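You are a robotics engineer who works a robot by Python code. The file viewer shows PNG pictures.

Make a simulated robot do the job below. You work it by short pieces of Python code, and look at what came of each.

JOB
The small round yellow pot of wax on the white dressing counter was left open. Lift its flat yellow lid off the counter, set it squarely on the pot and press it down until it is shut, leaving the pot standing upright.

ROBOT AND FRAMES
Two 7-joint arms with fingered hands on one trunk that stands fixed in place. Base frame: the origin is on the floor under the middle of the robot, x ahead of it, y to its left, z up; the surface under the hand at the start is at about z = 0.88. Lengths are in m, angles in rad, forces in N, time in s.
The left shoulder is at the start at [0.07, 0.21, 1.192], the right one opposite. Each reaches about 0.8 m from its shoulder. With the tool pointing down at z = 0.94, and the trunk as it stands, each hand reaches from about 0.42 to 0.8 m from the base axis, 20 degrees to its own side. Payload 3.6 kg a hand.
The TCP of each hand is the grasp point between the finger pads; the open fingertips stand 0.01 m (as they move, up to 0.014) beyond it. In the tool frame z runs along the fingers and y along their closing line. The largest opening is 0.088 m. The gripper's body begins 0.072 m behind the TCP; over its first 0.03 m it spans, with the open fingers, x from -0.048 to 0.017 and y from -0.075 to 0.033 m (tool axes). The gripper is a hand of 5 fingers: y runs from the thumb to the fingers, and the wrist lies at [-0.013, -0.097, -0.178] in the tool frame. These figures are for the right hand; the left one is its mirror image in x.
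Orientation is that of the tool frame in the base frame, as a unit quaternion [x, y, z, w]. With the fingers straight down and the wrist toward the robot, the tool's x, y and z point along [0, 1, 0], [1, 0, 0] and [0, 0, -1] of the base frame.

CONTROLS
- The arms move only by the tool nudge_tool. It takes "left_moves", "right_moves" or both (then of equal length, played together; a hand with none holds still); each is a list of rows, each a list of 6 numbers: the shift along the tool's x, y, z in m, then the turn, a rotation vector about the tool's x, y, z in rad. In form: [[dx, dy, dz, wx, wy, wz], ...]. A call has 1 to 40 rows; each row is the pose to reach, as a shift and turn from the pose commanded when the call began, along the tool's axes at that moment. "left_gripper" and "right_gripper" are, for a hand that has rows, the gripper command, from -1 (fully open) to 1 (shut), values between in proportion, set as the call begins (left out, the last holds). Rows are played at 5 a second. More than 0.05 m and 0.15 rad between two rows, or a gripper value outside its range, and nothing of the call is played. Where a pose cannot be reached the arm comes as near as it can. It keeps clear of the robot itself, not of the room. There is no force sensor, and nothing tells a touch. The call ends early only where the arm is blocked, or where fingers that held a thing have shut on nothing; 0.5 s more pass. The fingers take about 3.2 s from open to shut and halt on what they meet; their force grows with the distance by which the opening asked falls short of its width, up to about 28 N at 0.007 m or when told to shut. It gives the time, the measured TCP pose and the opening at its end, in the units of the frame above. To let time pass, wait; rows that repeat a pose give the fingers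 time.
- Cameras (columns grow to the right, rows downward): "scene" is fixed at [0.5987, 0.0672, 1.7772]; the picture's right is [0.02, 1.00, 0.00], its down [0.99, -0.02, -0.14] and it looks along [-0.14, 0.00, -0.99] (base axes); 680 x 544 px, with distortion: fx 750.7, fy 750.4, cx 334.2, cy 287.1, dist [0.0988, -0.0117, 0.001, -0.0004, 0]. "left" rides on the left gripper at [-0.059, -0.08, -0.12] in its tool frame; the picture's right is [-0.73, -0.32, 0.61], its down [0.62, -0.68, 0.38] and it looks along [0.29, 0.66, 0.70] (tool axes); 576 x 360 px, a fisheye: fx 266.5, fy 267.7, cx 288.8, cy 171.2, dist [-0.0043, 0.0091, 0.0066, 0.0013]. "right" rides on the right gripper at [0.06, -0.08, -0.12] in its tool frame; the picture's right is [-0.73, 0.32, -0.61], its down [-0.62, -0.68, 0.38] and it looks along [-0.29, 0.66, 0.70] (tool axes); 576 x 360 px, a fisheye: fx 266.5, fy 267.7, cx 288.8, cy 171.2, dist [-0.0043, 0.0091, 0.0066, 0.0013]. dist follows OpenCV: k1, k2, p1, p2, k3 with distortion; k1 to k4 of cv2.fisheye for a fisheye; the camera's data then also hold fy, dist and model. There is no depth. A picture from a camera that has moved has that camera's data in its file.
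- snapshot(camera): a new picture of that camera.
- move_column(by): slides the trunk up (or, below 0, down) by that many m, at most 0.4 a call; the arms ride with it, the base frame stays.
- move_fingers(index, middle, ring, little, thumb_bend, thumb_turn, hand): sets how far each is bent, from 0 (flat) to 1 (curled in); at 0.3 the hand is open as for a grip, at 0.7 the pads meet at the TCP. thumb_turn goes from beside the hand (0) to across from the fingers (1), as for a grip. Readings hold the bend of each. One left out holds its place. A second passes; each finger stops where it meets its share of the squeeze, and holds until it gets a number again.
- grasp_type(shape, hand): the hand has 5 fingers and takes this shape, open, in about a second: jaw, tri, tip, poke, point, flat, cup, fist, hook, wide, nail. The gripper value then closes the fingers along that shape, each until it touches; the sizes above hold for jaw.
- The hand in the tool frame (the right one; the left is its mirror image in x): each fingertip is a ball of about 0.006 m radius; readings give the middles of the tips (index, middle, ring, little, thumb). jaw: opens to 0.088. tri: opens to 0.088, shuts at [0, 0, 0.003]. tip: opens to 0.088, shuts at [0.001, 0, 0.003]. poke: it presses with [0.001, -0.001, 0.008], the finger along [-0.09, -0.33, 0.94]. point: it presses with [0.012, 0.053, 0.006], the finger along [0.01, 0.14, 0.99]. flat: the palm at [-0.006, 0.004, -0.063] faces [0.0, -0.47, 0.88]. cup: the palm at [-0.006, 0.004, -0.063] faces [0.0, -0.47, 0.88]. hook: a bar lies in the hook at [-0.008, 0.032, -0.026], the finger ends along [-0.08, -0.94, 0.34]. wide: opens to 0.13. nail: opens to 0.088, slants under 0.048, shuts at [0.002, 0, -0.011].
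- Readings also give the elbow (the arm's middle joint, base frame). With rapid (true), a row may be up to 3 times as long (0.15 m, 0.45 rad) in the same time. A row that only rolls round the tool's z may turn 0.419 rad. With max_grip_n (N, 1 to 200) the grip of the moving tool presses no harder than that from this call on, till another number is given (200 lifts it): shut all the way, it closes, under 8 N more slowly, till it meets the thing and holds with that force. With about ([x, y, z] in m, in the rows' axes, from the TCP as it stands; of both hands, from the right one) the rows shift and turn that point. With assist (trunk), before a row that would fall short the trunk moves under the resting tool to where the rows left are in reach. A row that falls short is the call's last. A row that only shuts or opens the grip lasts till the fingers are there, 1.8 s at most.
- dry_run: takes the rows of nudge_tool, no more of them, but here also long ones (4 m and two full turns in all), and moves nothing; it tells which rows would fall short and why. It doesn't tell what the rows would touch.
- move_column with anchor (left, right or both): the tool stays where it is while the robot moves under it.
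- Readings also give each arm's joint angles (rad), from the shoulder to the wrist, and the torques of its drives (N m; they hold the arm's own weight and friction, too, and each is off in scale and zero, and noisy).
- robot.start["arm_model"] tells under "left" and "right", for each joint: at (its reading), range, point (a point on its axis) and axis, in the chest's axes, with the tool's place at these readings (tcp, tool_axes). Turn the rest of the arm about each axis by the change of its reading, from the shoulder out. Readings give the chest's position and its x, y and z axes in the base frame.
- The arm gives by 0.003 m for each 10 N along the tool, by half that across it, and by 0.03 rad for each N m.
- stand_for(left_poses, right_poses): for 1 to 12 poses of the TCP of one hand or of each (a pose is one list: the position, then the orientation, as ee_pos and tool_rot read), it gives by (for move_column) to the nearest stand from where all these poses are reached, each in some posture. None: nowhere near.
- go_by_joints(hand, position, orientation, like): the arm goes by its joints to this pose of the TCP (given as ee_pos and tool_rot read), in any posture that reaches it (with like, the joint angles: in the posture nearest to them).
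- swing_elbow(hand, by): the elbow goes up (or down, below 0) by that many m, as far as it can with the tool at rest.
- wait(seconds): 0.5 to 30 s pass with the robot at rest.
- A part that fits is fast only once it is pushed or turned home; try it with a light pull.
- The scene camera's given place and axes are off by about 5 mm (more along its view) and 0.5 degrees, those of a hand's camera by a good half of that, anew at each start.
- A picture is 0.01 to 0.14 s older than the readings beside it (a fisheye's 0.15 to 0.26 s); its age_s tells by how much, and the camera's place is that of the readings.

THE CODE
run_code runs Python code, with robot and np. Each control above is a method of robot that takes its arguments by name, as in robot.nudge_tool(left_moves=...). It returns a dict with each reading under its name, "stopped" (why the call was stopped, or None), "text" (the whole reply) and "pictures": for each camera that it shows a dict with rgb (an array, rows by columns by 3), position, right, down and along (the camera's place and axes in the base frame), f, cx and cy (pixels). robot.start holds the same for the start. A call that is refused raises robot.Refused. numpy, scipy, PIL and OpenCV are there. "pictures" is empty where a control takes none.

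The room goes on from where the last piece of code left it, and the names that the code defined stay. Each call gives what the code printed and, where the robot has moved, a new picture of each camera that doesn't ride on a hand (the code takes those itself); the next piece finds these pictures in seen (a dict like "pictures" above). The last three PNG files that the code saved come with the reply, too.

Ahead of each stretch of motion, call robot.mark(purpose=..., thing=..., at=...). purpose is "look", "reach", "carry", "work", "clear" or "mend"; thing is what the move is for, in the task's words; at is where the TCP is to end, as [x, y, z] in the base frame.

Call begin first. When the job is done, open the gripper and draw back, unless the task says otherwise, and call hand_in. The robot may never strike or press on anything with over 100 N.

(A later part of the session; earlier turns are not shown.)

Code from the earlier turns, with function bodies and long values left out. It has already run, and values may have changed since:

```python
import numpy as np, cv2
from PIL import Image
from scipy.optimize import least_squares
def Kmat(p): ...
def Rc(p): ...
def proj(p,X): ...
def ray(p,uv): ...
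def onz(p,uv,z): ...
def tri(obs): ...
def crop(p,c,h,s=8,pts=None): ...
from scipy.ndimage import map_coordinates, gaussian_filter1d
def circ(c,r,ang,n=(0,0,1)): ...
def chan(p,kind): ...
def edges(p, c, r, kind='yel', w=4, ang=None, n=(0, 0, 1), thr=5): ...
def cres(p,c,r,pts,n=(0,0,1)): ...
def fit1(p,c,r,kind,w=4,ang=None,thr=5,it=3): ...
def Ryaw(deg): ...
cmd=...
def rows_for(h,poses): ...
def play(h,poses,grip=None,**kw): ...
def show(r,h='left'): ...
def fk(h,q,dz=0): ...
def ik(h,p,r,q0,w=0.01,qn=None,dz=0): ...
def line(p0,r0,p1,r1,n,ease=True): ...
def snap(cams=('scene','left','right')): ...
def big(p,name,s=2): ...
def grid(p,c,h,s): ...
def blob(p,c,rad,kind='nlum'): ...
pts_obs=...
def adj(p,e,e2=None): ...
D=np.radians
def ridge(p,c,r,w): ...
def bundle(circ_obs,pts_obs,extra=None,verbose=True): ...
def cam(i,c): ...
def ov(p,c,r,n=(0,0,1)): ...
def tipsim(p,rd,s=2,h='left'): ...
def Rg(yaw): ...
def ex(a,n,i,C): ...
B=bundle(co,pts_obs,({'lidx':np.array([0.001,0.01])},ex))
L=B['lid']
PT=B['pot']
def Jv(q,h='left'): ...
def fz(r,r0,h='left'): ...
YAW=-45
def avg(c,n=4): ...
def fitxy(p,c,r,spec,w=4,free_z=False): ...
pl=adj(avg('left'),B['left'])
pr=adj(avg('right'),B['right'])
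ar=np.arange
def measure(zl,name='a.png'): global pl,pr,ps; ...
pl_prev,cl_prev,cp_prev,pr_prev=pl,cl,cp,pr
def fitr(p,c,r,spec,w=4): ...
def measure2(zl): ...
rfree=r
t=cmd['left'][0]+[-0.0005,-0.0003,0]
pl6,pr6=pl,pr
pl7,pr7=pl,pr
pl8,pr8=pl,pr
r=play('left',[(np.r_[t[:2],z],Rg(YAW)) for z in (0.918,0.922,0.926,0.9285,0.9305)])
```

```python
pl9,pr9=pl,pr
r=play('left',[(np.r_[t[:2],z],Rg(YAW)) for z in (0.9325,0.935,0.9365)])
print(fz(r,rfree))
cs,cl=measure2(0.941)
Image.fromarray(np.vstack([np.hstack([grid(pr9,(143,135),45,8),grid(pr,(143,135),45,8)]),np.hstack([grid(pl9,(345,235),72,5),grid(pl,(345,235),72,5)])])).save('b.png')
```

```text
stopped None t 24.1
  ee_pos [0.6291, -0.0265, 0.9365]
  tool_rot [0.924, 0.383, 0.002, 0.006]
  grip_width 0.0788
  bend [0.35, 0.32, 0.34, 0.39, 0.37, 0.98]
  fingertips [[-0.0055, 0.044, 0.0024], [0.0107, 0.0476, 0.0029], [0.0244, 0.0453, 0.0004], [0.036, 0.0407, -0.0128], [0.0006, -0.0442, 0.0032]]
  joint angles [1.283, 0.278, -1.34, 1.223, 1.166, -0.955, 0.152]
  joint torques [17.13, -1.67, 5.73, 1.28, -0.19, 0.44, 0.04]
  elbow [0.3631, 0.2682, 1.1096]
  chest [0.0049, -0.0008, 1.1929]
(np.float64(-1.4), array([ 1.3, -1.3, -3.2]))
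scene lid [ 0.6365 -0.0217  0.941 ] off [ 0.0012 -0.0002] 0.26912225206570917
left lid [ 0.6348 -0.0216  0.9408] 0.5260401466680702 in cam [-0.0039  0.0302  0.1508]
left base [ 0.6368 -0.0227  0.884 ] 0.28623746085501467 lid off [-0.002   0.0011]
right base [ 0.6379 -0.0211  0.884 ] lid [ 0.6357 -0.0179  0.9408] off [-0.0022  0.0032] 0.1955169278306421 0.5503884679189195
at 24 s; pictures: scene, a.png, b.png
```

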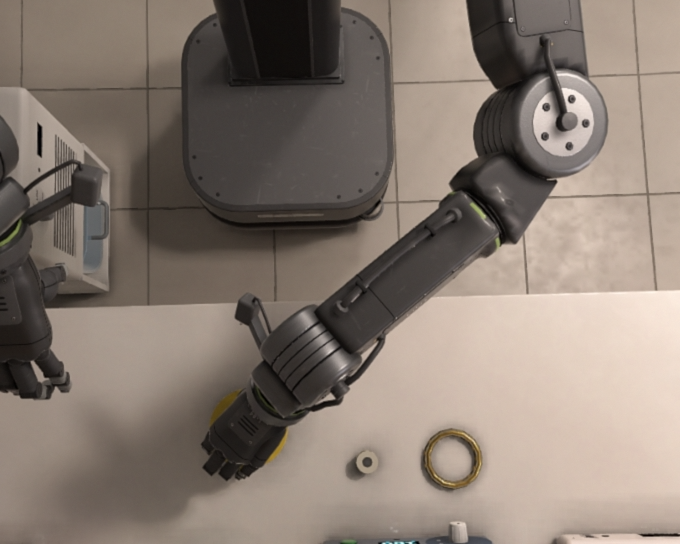

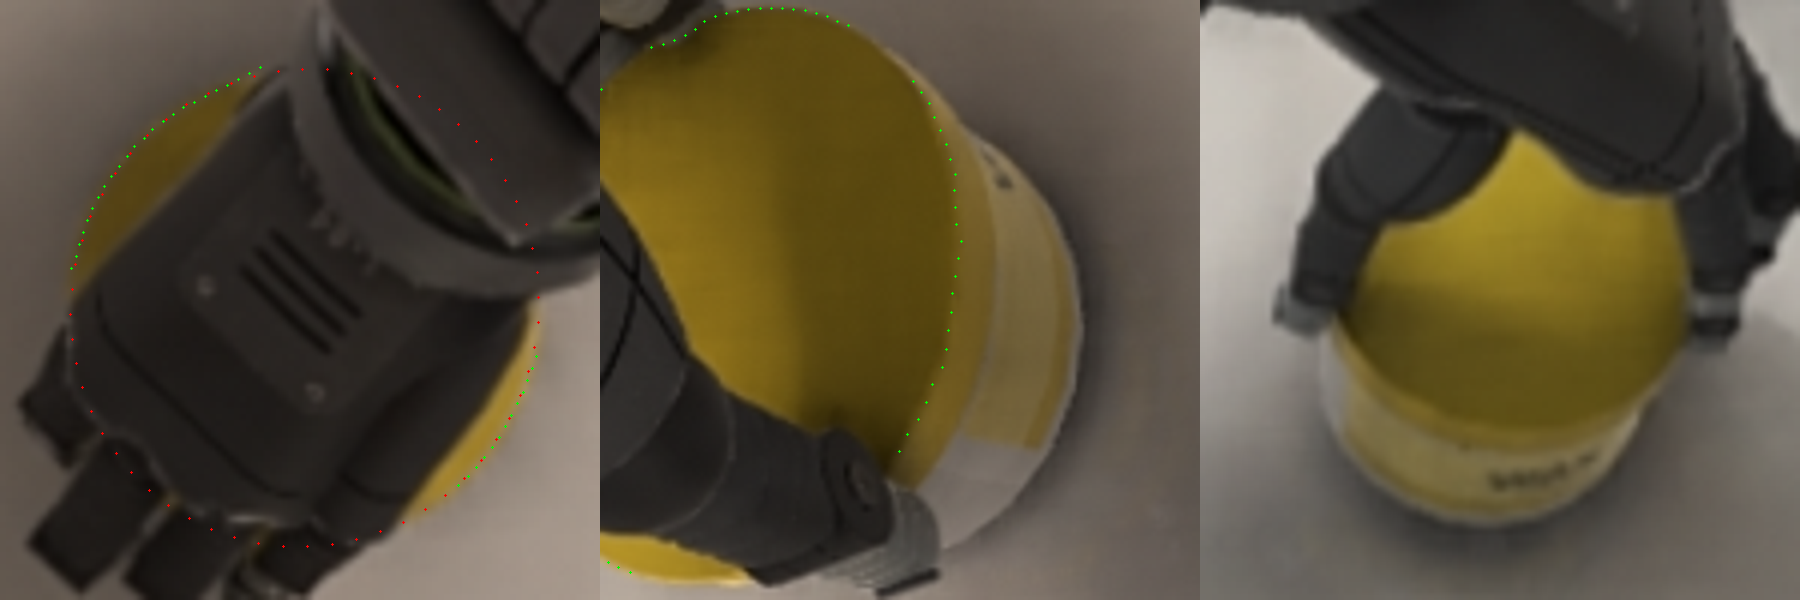

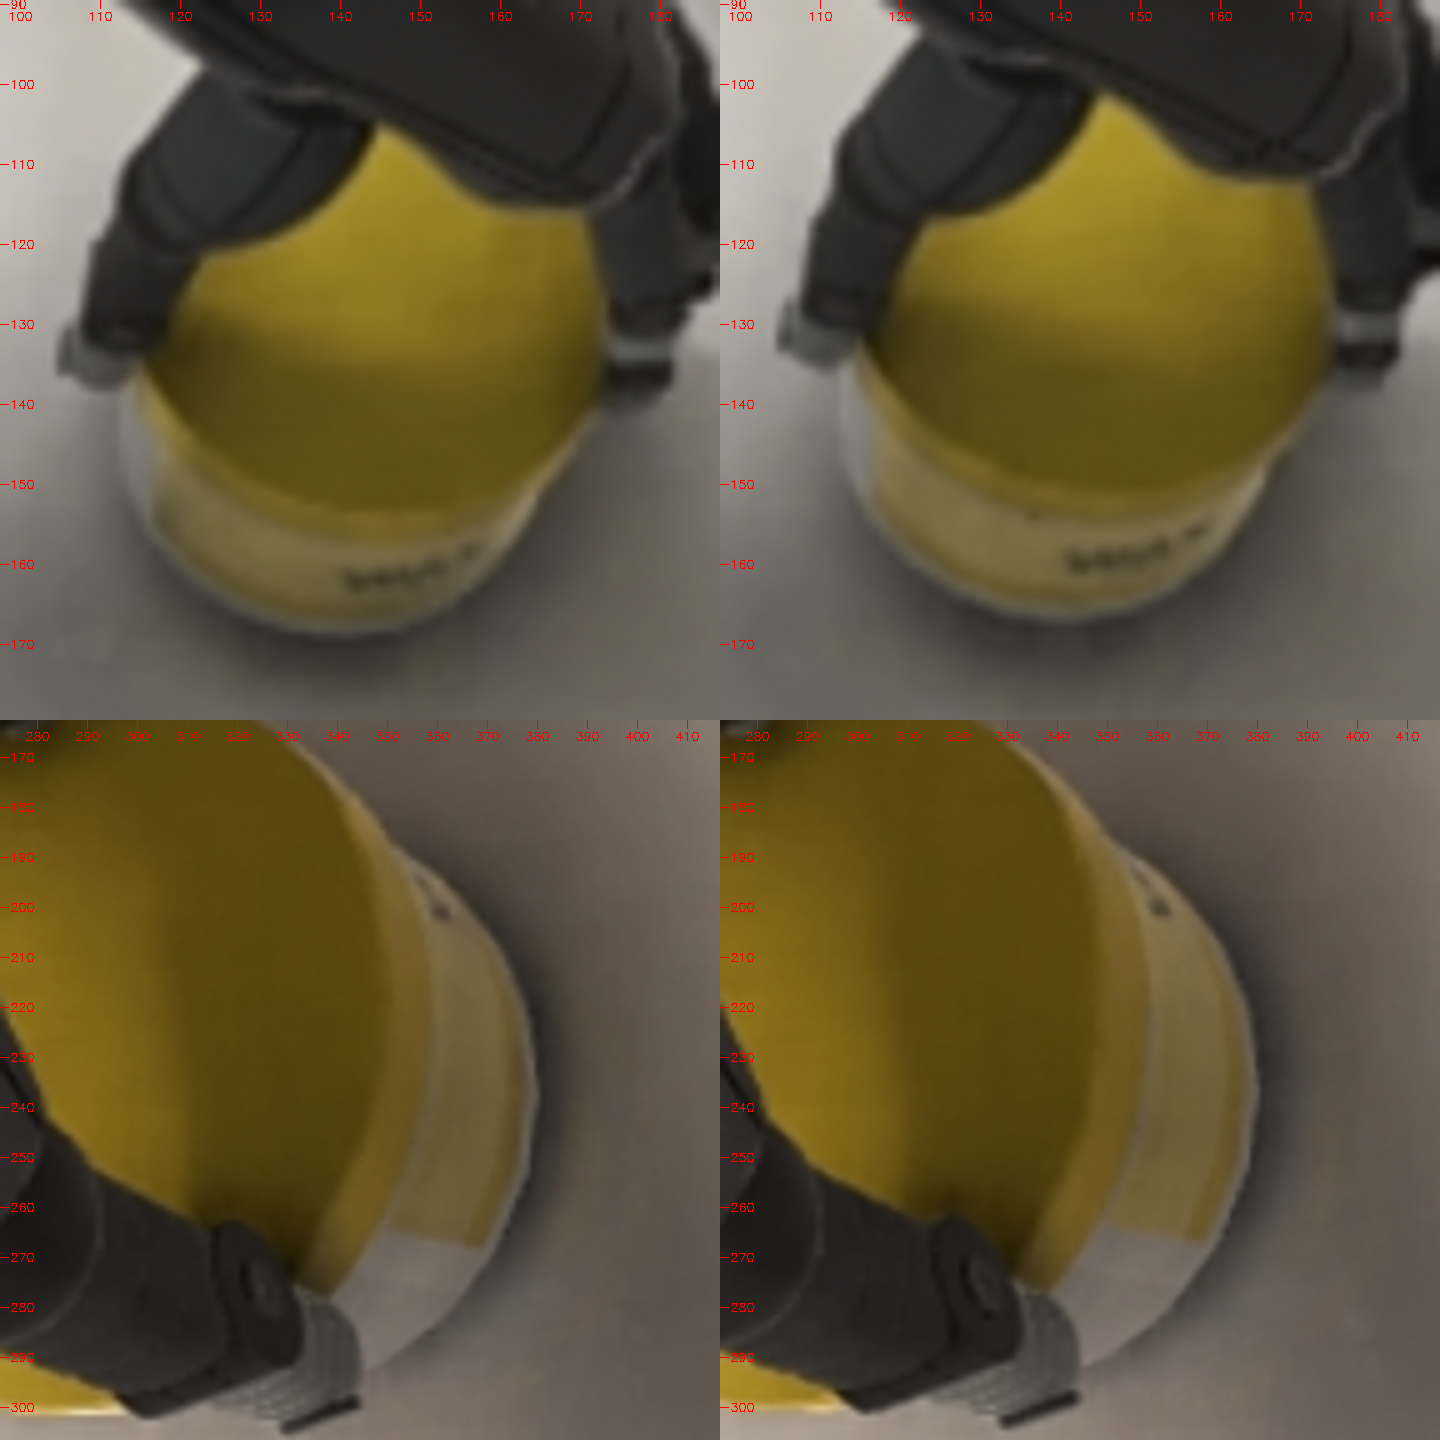

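```python
pl10,pr10=pl,pr
robot.mark(purpose='carry',thing='yellow pot of wax with its lid',at=[float(t[0]),float(t[1]),0.927])
r=play('left',[(np.r_[t[:2],z],Rg(YAW)) for z in (0.935,0.933,0.9315)],grip=-0.17,max_grip_n=8)
print(fz(r,rfree))
cs,cl=measure2(0.936)
Image.fromarray(np.vstack([np.hstack([grid(pr10,(143,135),45,8),grid(pr,(143,135),45,8)]),np.hstack([grid(pl10,(345,240),72,5),grid(pl,(345,240),72,5)])])).save('b.png')
```

```text
stopped None t 25.3
  ee_pos [0.629, -0.0248, 0.9309]
  tool_rot [0.924, 0.383, 0.002, 0.006]
  grip_width 0.0795
  bend [0.34, 0.32, 0.34, 0.39, 0.36, 0.98]
  fingertips [[-0.0055, 0.044, 0.0024], [0.0107, 0.0476, 0.0029], [0.0236, 0.0454, 0.0002], [0.036, 0.0407, -0.0128], [0.0009, -0.0449, 0.0022]]
  joint angles [1.274, 0.276, -1.342, 1.216, 1.162, -0.948, 0.147]
  joint torques [16.27, -0.97, 5.5, 1.65, -0.26, 0.54, 0.07]
  elbow [0.3616, 0.2632, 1.1116]
  chest [0.0049, -0.0008, 1.1929]
(np.float64(-1.3), array([ 0.3, -0.6, -1.9]))
scene lid [ 0.6368 -0.0206  0.936 ] off [0.0015 0.001 ] 0.19640329615461813
left lid [ 0.6349 -0.0211  0.9364] 0.571424330512693 in cam [-0.0038  0.0305  0.1512]
left base [ 0.6345 -0.0221  0.884 ] 0.2346267771027378 lid off [0.0004 0.001 ]
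right base [ 0.6366 -0.0218  0.884 ] lid [ 0.632  -0.022   0.9364] off [-0.0046 -0.0002] 0.1692586546338126 0.4575830091419345
at 25 s; pictures: scene, a.png, b.png
```

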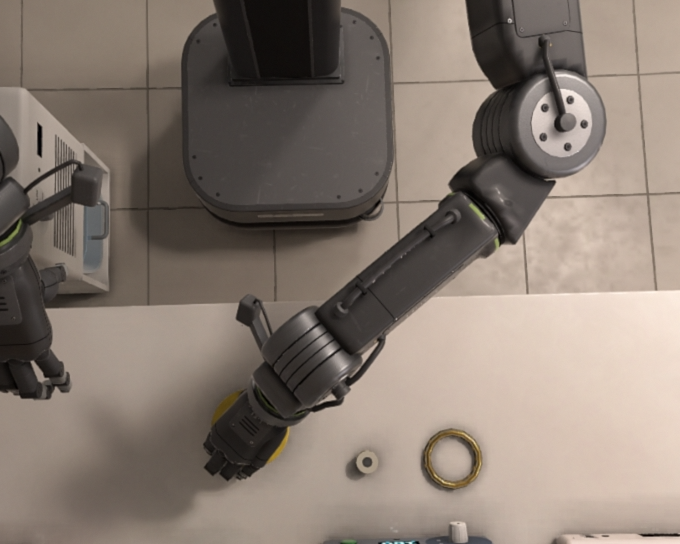

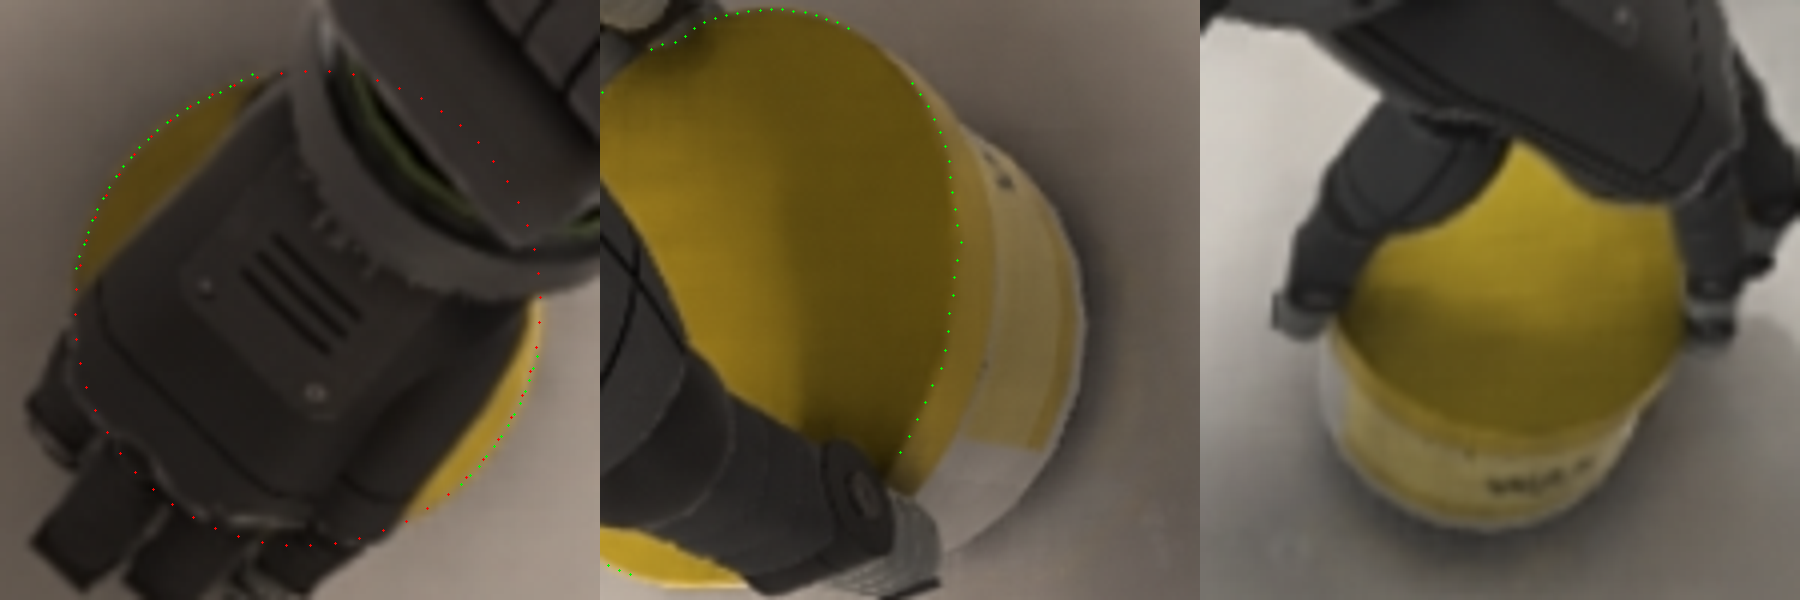

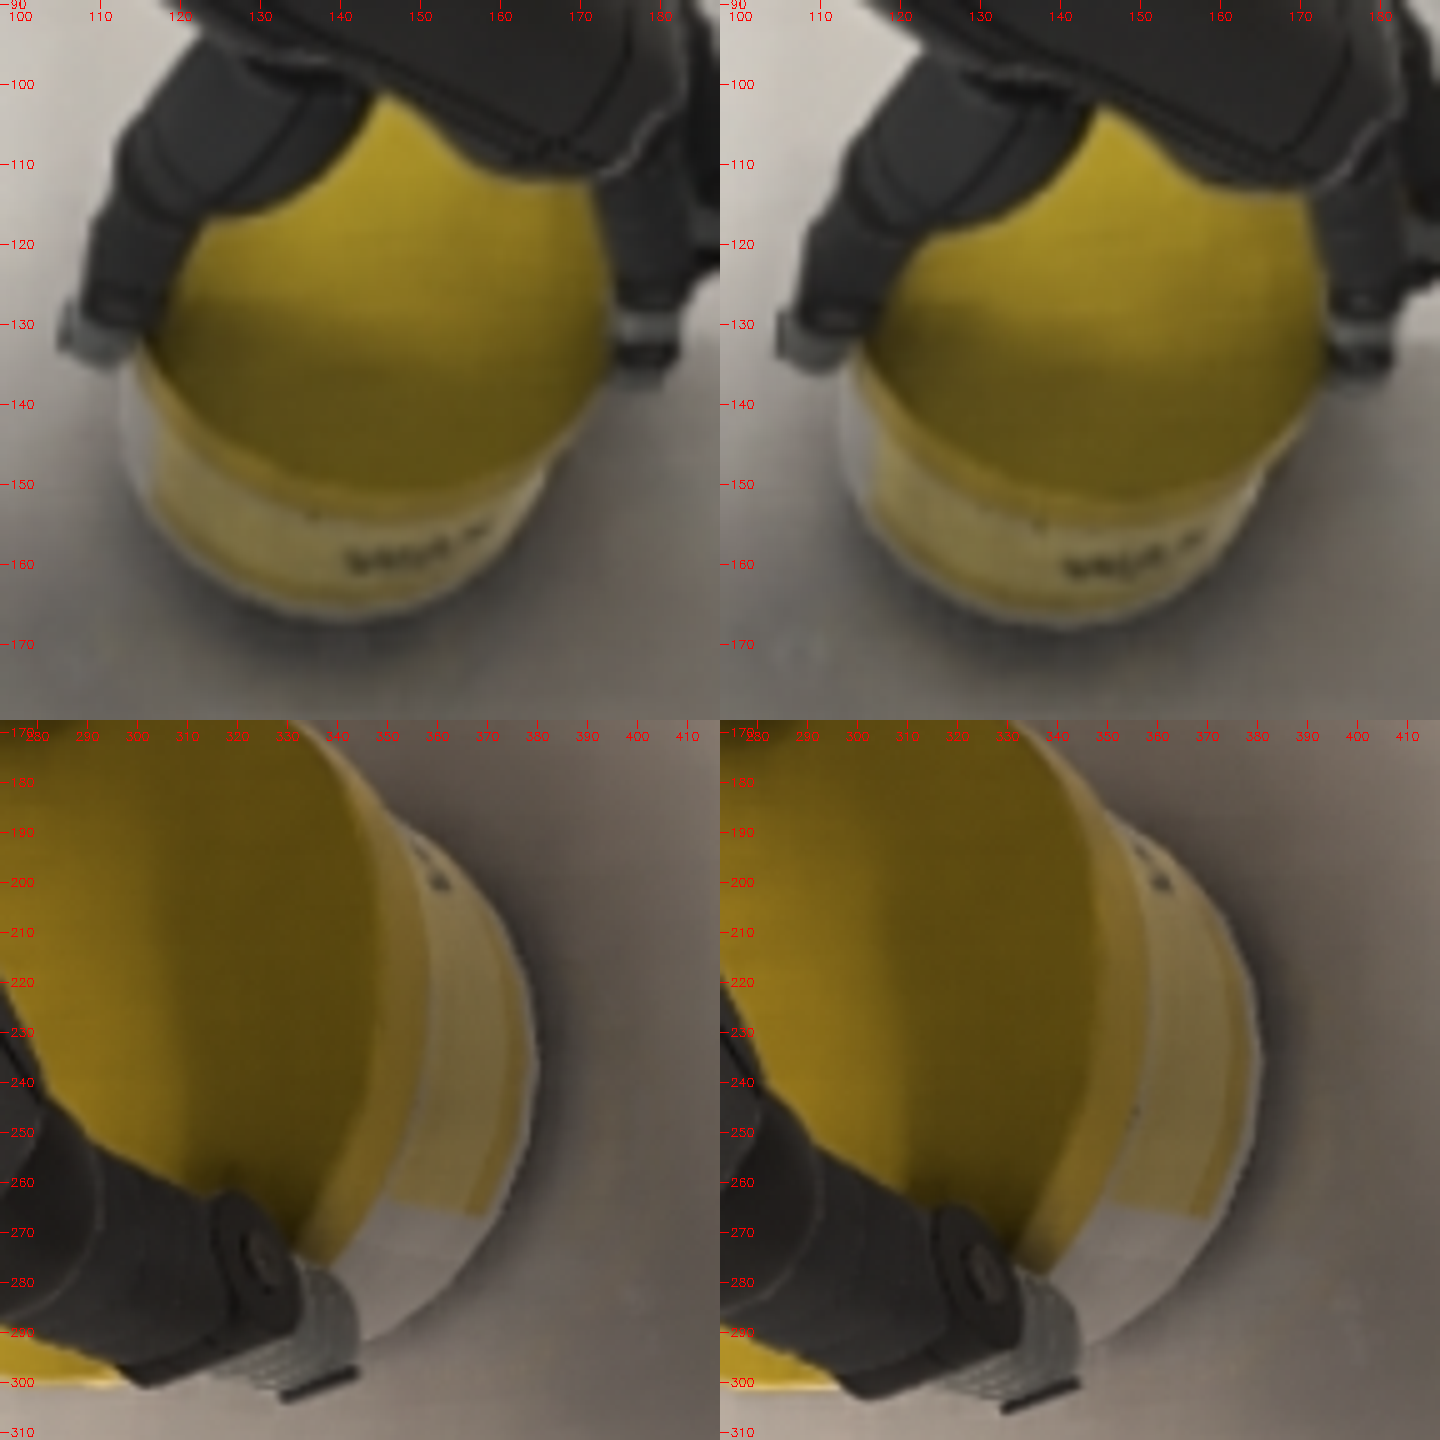

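```python
pl11,pr11=pl,pr
from scipy.ndimage import gaussian_filter
def track(ref,img,box,x0=(0,0)):
    a=ref['rgb'].astype(float).mean(2);b=img['rgb'].astype(float).mean(2)
    a=gaussian_filter(a,.6)-gaussian_filter(a,3);b=gaussian_filter(b,.6)-gaussian_filter(b,3)
    yy,xx=np.mgrid[box[1]:box[3],box[0]:box[2]];T=a[yy,xx].ravel();T=(T-T.mean())/T.std()
    def f(d):
        v=map_coordinates(b,[yy.ravel()+d[1],xx.ravel()+d[0]],order=1);return (v-v.mean())/v.std()-T
    best=min([(np.mean(f((i+x0[0],j+x0[1]))**2),i+x0[0],j+x0[1]) for i in range(-4,5) for j in range(-5,6)])
    s=least_squares(f,np.array(best[1:])+.1,diff_step=1e-2);return s.x.round(2)
names=['free','6N','13N','18N','pull1','pull2','now']
PR=[pr_prev,pr6,pr7,pr8,pr9,pr10,pr11];PL=[pl_prev,pl6,pl7,pl8,pl9,pl10,pl11]
def vedge(p,x0,x1,y0,y1,sign):
    I=p['rgb'].astype(float).mean(2)[:,x0:x1].mean(1);s=np.arange(y0,y1,.05)
    g=sign*gaussian_filter1d(map_coordinates(I,[s],order=3),10,order=1,mode='nearest');return s[g.argmax()].round(2)
for n,p in zip(names,PR):
    bg=(track(pr7,p,(208,88,226,106))+track(pr7,p,(93,62,111,82)))/2
    print(n,'bg',bg,'text',track(pr7,p,(139,160,153,166))-bg,'base y',(vedge(p,137,144,163,173,-1)-bg[1]).round(2),'lid face y',(vedge(p,143,150,146,156.5,1)-bg[1]).round(2))
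def enh(a): a=a.astype(float);return np.clip((a-40)*2.4,0,255).astype(np.uint8)
Image.fromarray(np.vstack([np.hstack([enh(grid(p,(142,150),32,9)) for p in PR[k:k+3]]) for k in (1,4)])).save('a.png')
Image.fromarray(np.vstack([np.hstack([enh(grid(p,(355,245),48,6)) for p in PL[k:k+3]]) for k in (1,4)])).save('b.png')
```

```text
free bg [-1.97   1.955] text [ 1.17  -1.905] base y 167.49 lid face y 149.1
6N bg [ 0.16 -0.54] text [-0.58  0.51] base y 169.59 lid face y 155.24
13N bg [0. 0.] text [ 0. -0.] base y 168.9 lid face y 154.65
18N bg [0.31  1.405] text [-0.03  -1.515] base y 167.3 lid face y 153.04
pull1 bg [ 0.285 -0.91 ] text [0.405 0.35 ] base y 169.71 lid face y 154.36
pull2 bg [-0.11  -3.725] text [1.32  0.685] base y 170.82 lid face y 159.02
now bg [ 0.02 -2.41] text [0.84 0.19] base y 170.36 lid face y 158.01
at 25 s; pictures: a.png, b.png
```

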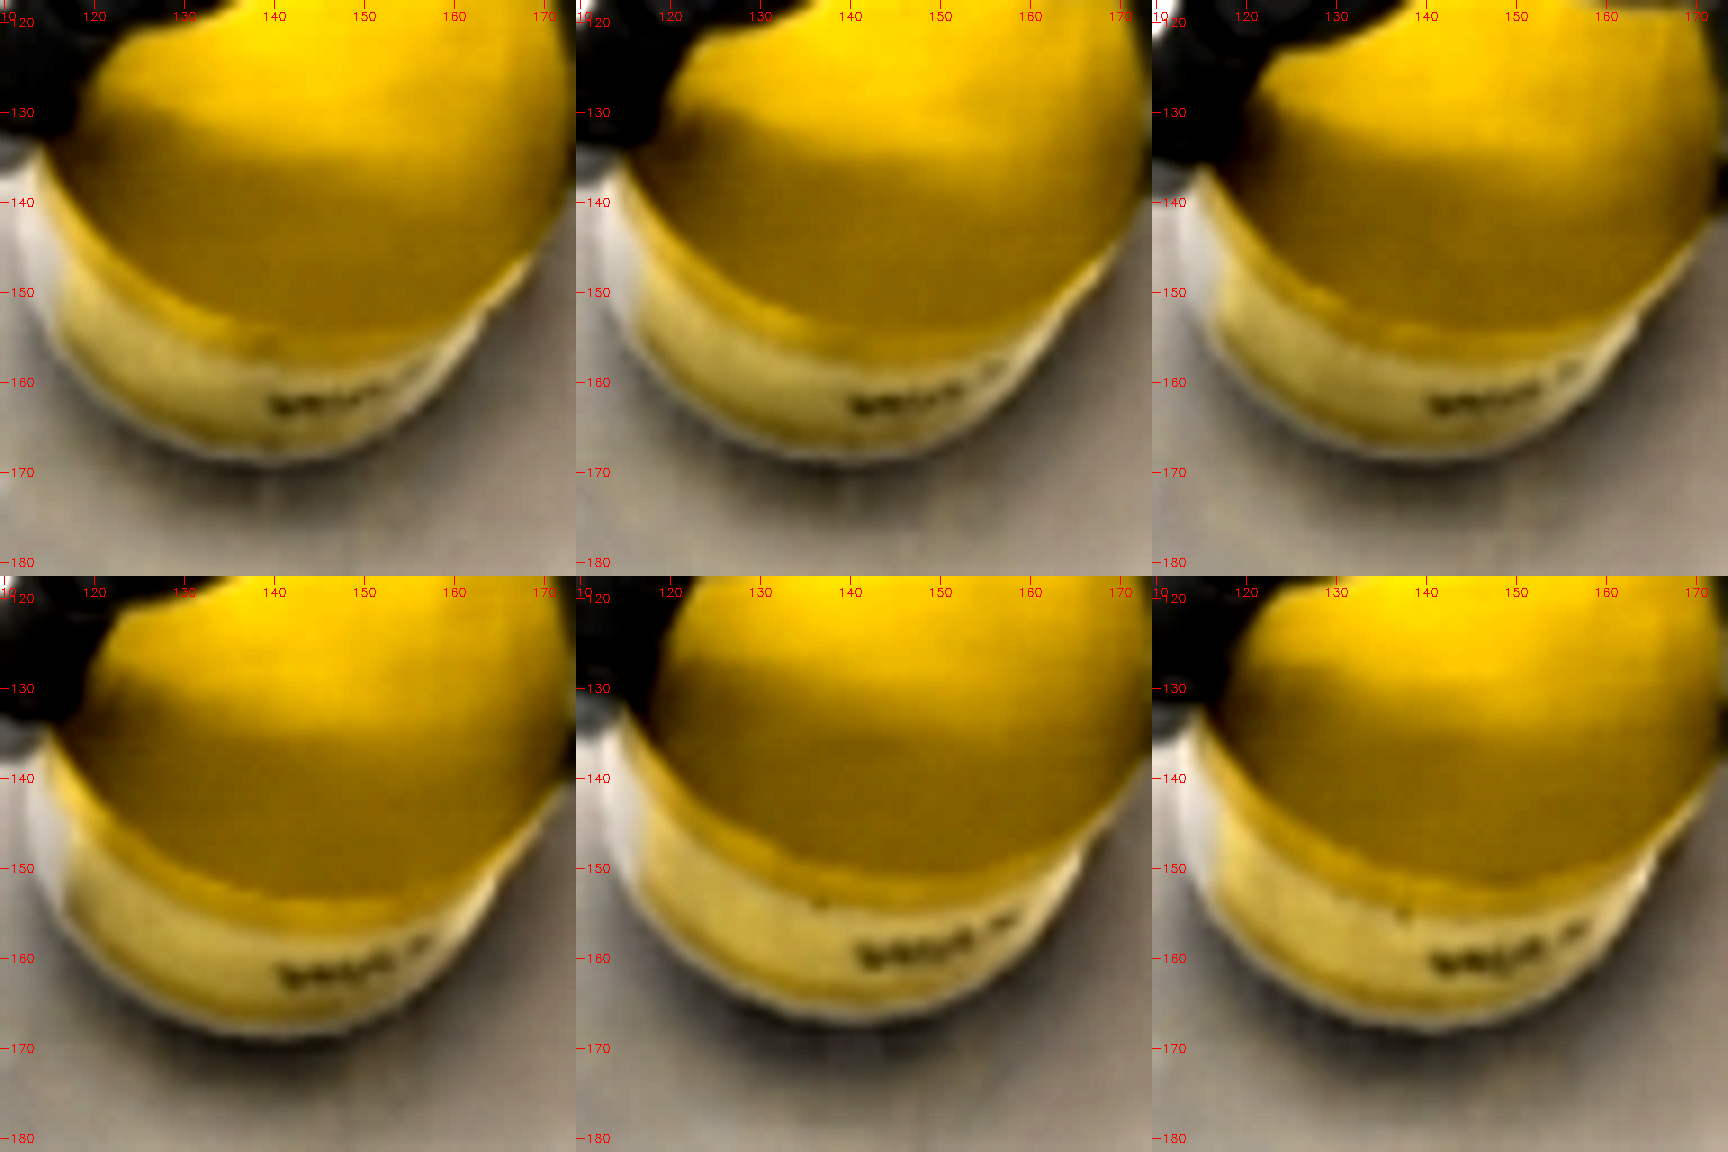

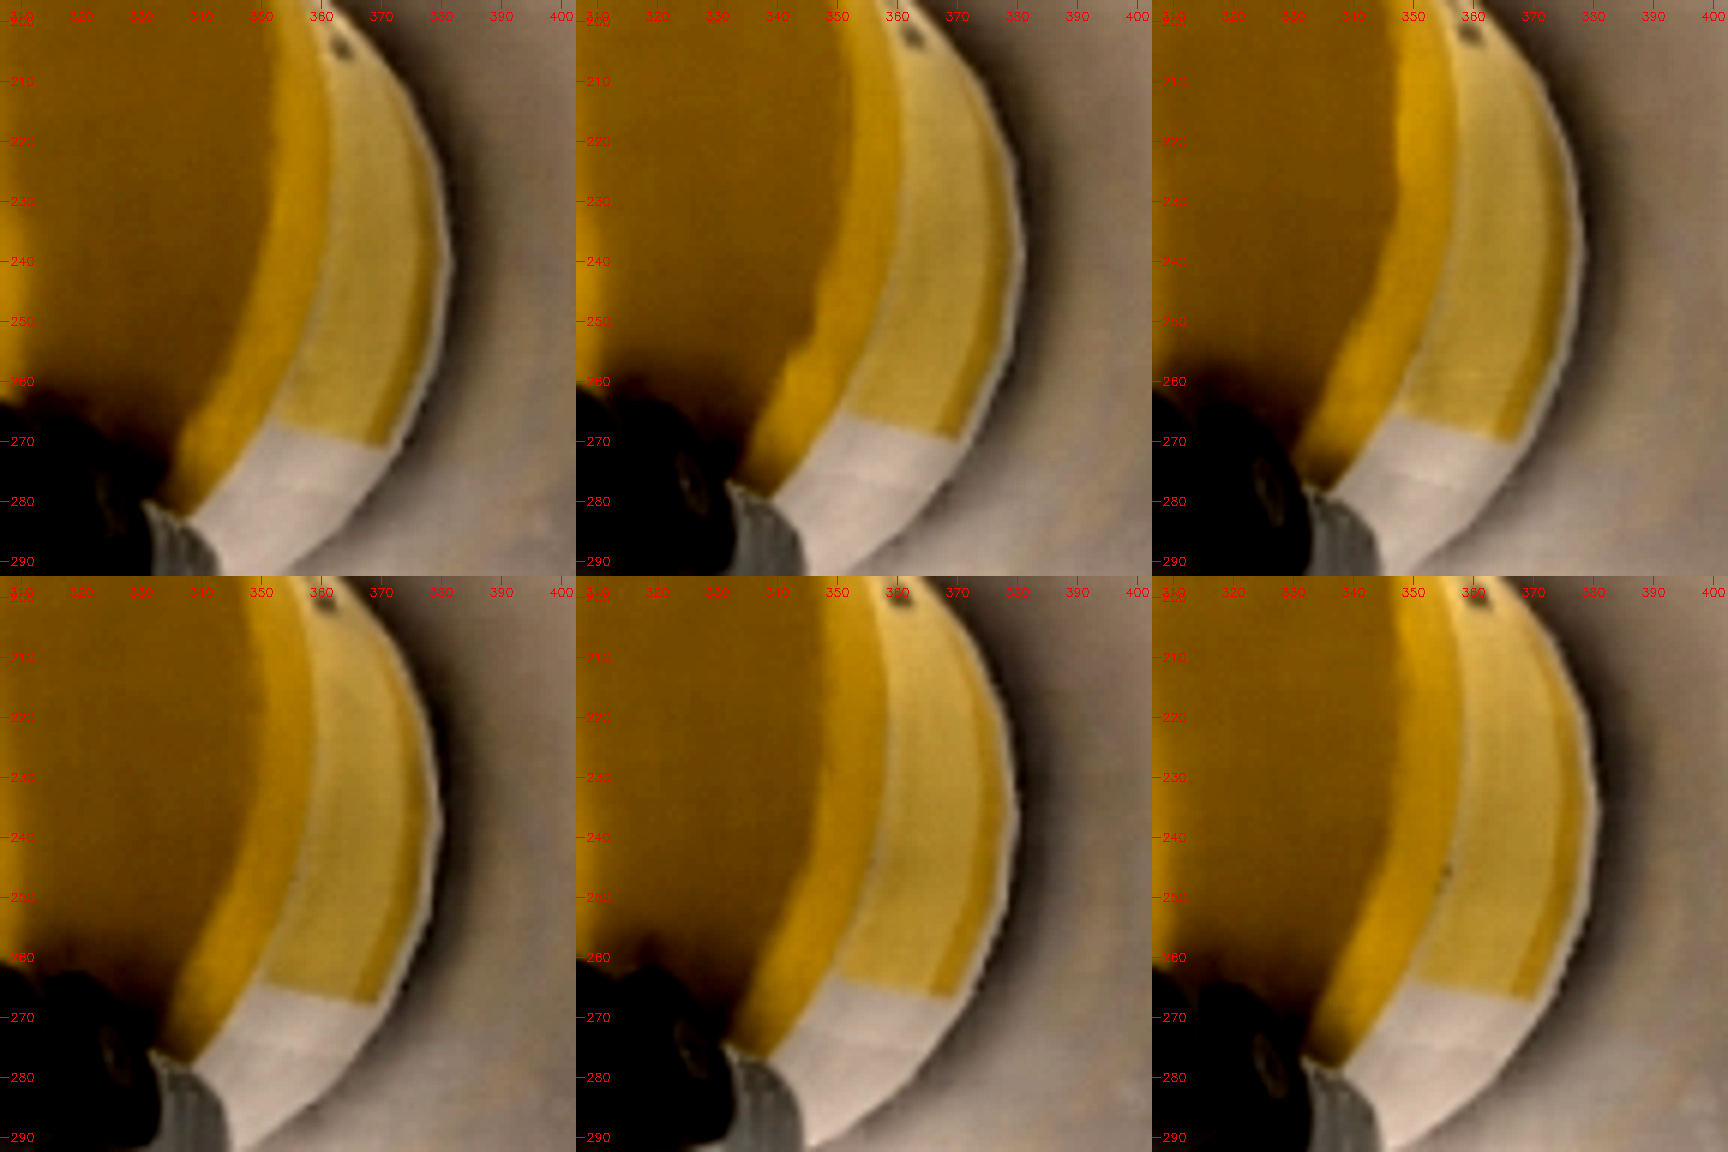

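```python
def reg_right(p):
    # re-aim the 13 N camera so that the background of this picture matches
    boxes=[(208,88,226,106),(296,172,316,194),(226,112,240,126),(42,198,62,226),(96,254,116,276),(360,290,394,320),(384,88,408,110)]
    zs=[0.91,0.91,0.90,0.80,0.6,0.885,1.0]
    U0=np.array([[(b[0]+b[2]-1)/2,(b[1]+b[3]-1)/2] for b in boxes]);U=U0+np.array([track(pr7,p,b) for b in boxes])
    X=np.array([onz(pr7,u,z)[0] for u,z in zip(U0,zs)])
    s=least_squares(lambda e:np.r_[((proj(adj(pr7,e),X)-U)/.1).ravel(),e/.002],np.zeros(6),x_scale=1e-3)
    return dict(adj(pr7,s.x),rgb=p['rgb']),(U-U0).mean(0)
for nme,l_,r_,z in zip(names[1:],PL[1:],PR[1:],[.932,.932,.932,.935,.941,.9364]):
    r_,bg=reg_right(r_)
    x=np.array([0.633,-0.0215,z,0,0,0, 0.002,0,0])
    def geo(x,k):
        n=np.array([x[3],x[4],1.]);n/=np.linalg.norm(n);c=x[:3]
        return {'top':(c,L[3],n),'bot':(c-n*.010,L[3],n),'base':(c-n*(.048+x[5]),.040,n)}[k]
    spec=[(0,'top','yel',ar(-105,-55,3),3),(0,'top','yel',ar(65,100,3),3),(0,'bot','sat',ar(-205,-130,3),3),(0,'base','lum',ar(-235,-140,3),2),(1,'bot','sat',ar(-200,-120,3),3),(1,'base','lum',ar(-210,-105,3),2)]
    for it in range(4):
        O=[]
        for w,k,kind,a,th in spec:
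            c,rr,n=geo(x,k);p=[l_,r_][w];O.append((w,k,edges(p,c+w*x[6:],rr,kind,3.5 if it==0 else 2,D(a),n,th)[0]))
        def f(x):
            o=[cres([l_,r_][w],geo(x,k)[0]+w*x[6:],geo(x,k)[1],e,geo(x,k)[2])/.3 for w,k,e in O if len(e)]
            return np.concatenate(o+[(x[6:]-[.002,0,0])/.001])
        s=least_squares(f,x,x_scale=1e-3,loss='soft_l1');x=s.x
    sd=np.sqrt(np.diag(np.linalg.pinv(s.jac.T@s.jac)))
    print(nme,'bg',bg,'lid',x[:3],'tilt deg',np.degrees(x[3:5]).round(1),'gap mm',(x[5]*1e3).round(2),'+-',(sd[5]*1e3).round(2),'rms px',(s.fun.std()*.3).round(2))
```

```text
6N bg [-0.0357  0.0643] lid [ 0.6319 -0.0222  0.9317] tilt deg [-0.5 -0.3] gap mm 2.32 +- 0.64 rms px 0.27
13N bg [0. 0.] lid [ 0.6332 -0.0221  0.9321] tilt deg [-0.  0.] gap mm 1.29 +- 0.63 rms px 0.29
18N bg [-0.0057 -0.0271] lid [ 0.6326 -0.0207  0.9324] tilt deg [ 0. -0.] gap mm 0.82 +- 0.58 rms px 0.32
pull1 bg [-0.2386  0.0357] lid [ 0.6326 -0.0217  0.9352] tilt deg [0.2 1.3] gap mm 1.61 +- 0.59 rms px 0.3
pull2 bg [-0.12    0.0371] lid [ 0.6344 -0.0211  0.9408] tilt deg [0.3 1.8] gap mm 2.02 +- 0.61 rms px 0.31
now bg [-0.1543  0.0214] lid [ 0.6341 -0.0204  0.9367] tilt deg [1.1 2.2] gap mm 1.7 +- 0.6 rms px 0.27
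at 25 s; pictures: none, as the robot has not moved
```

```python
r=play('left',[(np.r_[t[:2],z],Rg(YAW)) for z in (0.9295,0.927,0.9252)])
print(fz(r,rfree))
end=np.array([0.55,0.10,1.06])
robot.mark(purpose='clear',thing='flat yellow lid',at=list(map(float,end)))
p0=cmd['left'][0].copy()
poses=[(p0+[0,0,z],Rg(YAW)) for z in (0,0,0,0.001,0.005,0.014)]
a=poses[-1][0];b=a+[0,0,0.09]
for s in np.arange(1,9)/8:
    u=0.5*s+0.5*(0.5-0.5*np.cos(np.pi*s))
    poses.append(((1-u)**2*a+2*u*(1-u)*b+u*u*end,Rg(YAW+15*u*u)))
r=play('left',poses,grip=-0.75)
ps=adj(avg('scene'),B['scene']);pl=adj(avg('left'),B['left']);pr=adj(avg('right'),B['right'])
cs,e,sd=fitxy(ps,[PT[0],PT[1],0.932],L[3],[('yel',ar(0,360,5),3)]);print('scene lid',cs,sd)
ims=[]
for p in (ps,pl,pr): ims.append(crop(p,proj(p,cs-[0,0,.02])[0],50,6))
Image.fromarray(np.hstack(ims)).save('a.png');big(pl,'l.png')
print('spool',blob(ps,(367,461.7),7.5),pts_obs['spool'][0])
```

```text
stopped None t 26.3
  ee_pos [0.6294, -0.026, 0.926]
  tool_rot [0.924, 0.383, 0.003, 0.007]
  grip_width 0.0795
  bend [0.33, 0.32, 0.34, 0.39, 0.35, 0.98]
  fingertips [[-0.0063, 0.0457, 0.0033], [0.0107, 0.0476, 0.0029], [0.0236, 0.0454, 0.0002], [0.036, 0.0407, -0.0128], [0.0001, -0.0456, 0.0015]]
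  joint angles [1.265, 0.271, -1.344, 1.208, 1.157, -0.937, 0.143]
  joint torques [14.35, -1.16, 4.65, 0.94, -0.24, 0.3, 0.02]
  elbow [0.3609, 0.265, 1.1063]
  chest [0.0039, -0.0012, 1.1925]
(np.float64(1.5), array([-0. , -0.1,  1.4]))
stopped None t 30.8
  ee_pos [0.552, 0.1, 1.06]
  tool_rot [0.865, 0.501, 0.005, 0.008]
  grip_width 0.1143
  bend [0.21, 0.21, 0.19, 0.12, 0.0, 1.0]
  fingertips [[-0.0046, 0.0624, -0.0058], [0.009, 0.0634, -0.0053], [0.023, 0.0627, -0.0083], [0.0358, 0.0591, -0.0243], [-0.0001, -0.0633, -0.0076]]
  joint angles [1.491, 0.763, -1.325, 1.869, 1.201, -1.213, 0.609]
  joint torques [13.22, -0.79, 5.47, 0.03, -0.39, 0.28, 0.04]
  elbow [0.3096, 0.4014, 1.178]
  chest [0.0043, -0.0007, 1.1914]
scene lid [ 0.6367 -0.0213  0.932 ] 0.1631754425689863
spool [366.8158 461.6656] (0, 'scene', array([366.8154, 461.6696]))
at 31 s; pictures: scene, a.png, l.png
```

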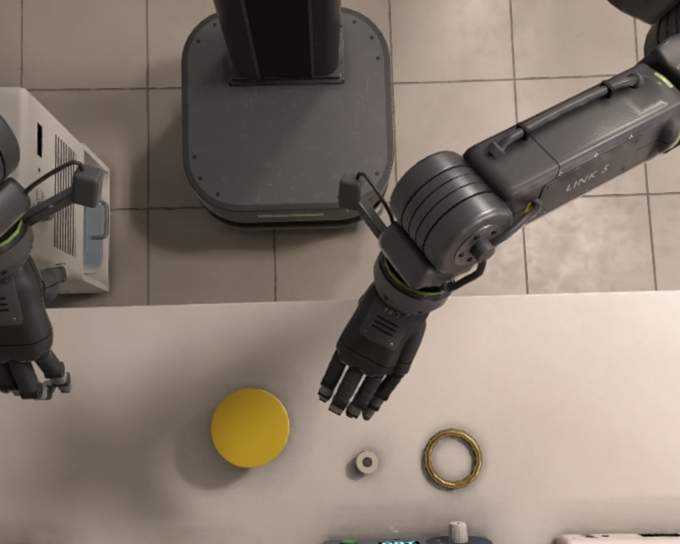

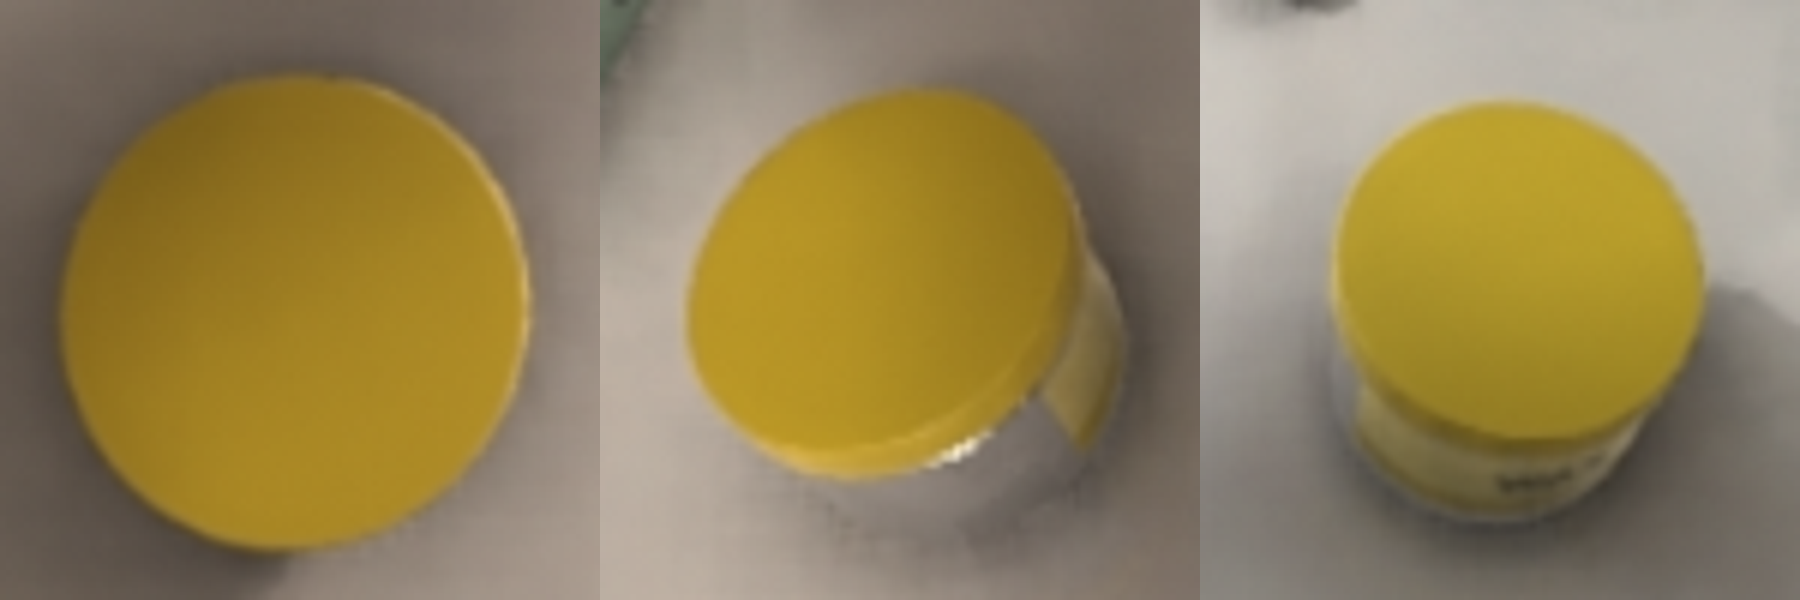

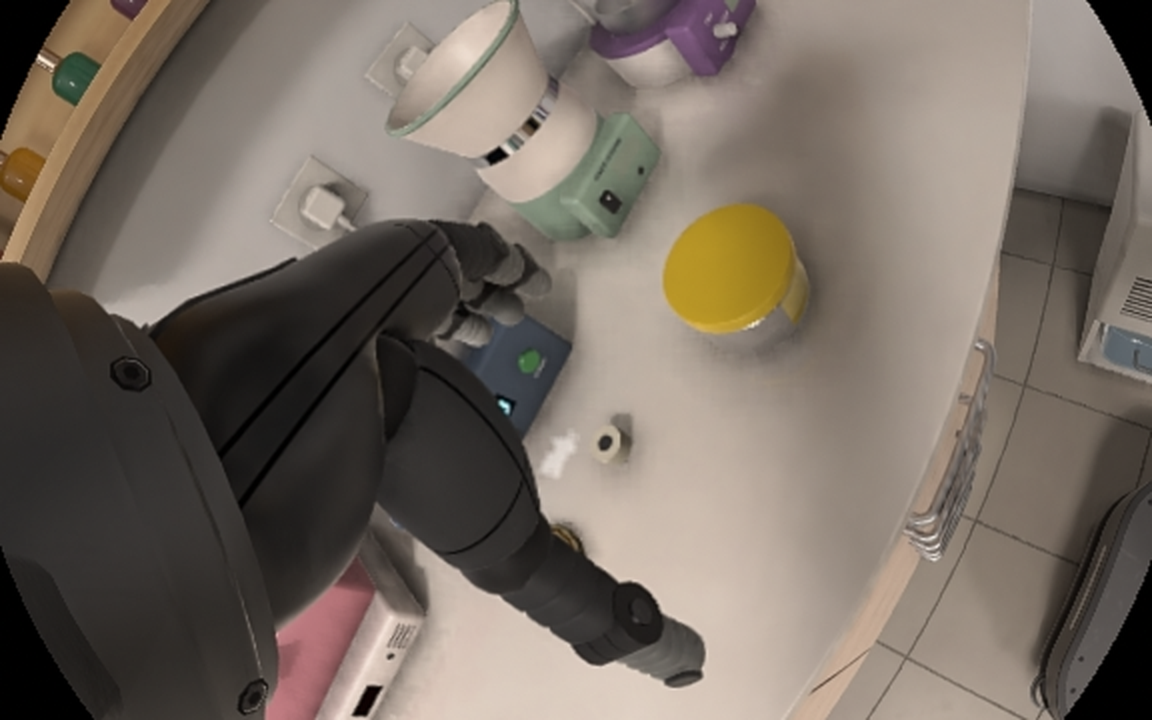

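Request:
hand_in()

```text
Handed in.
```

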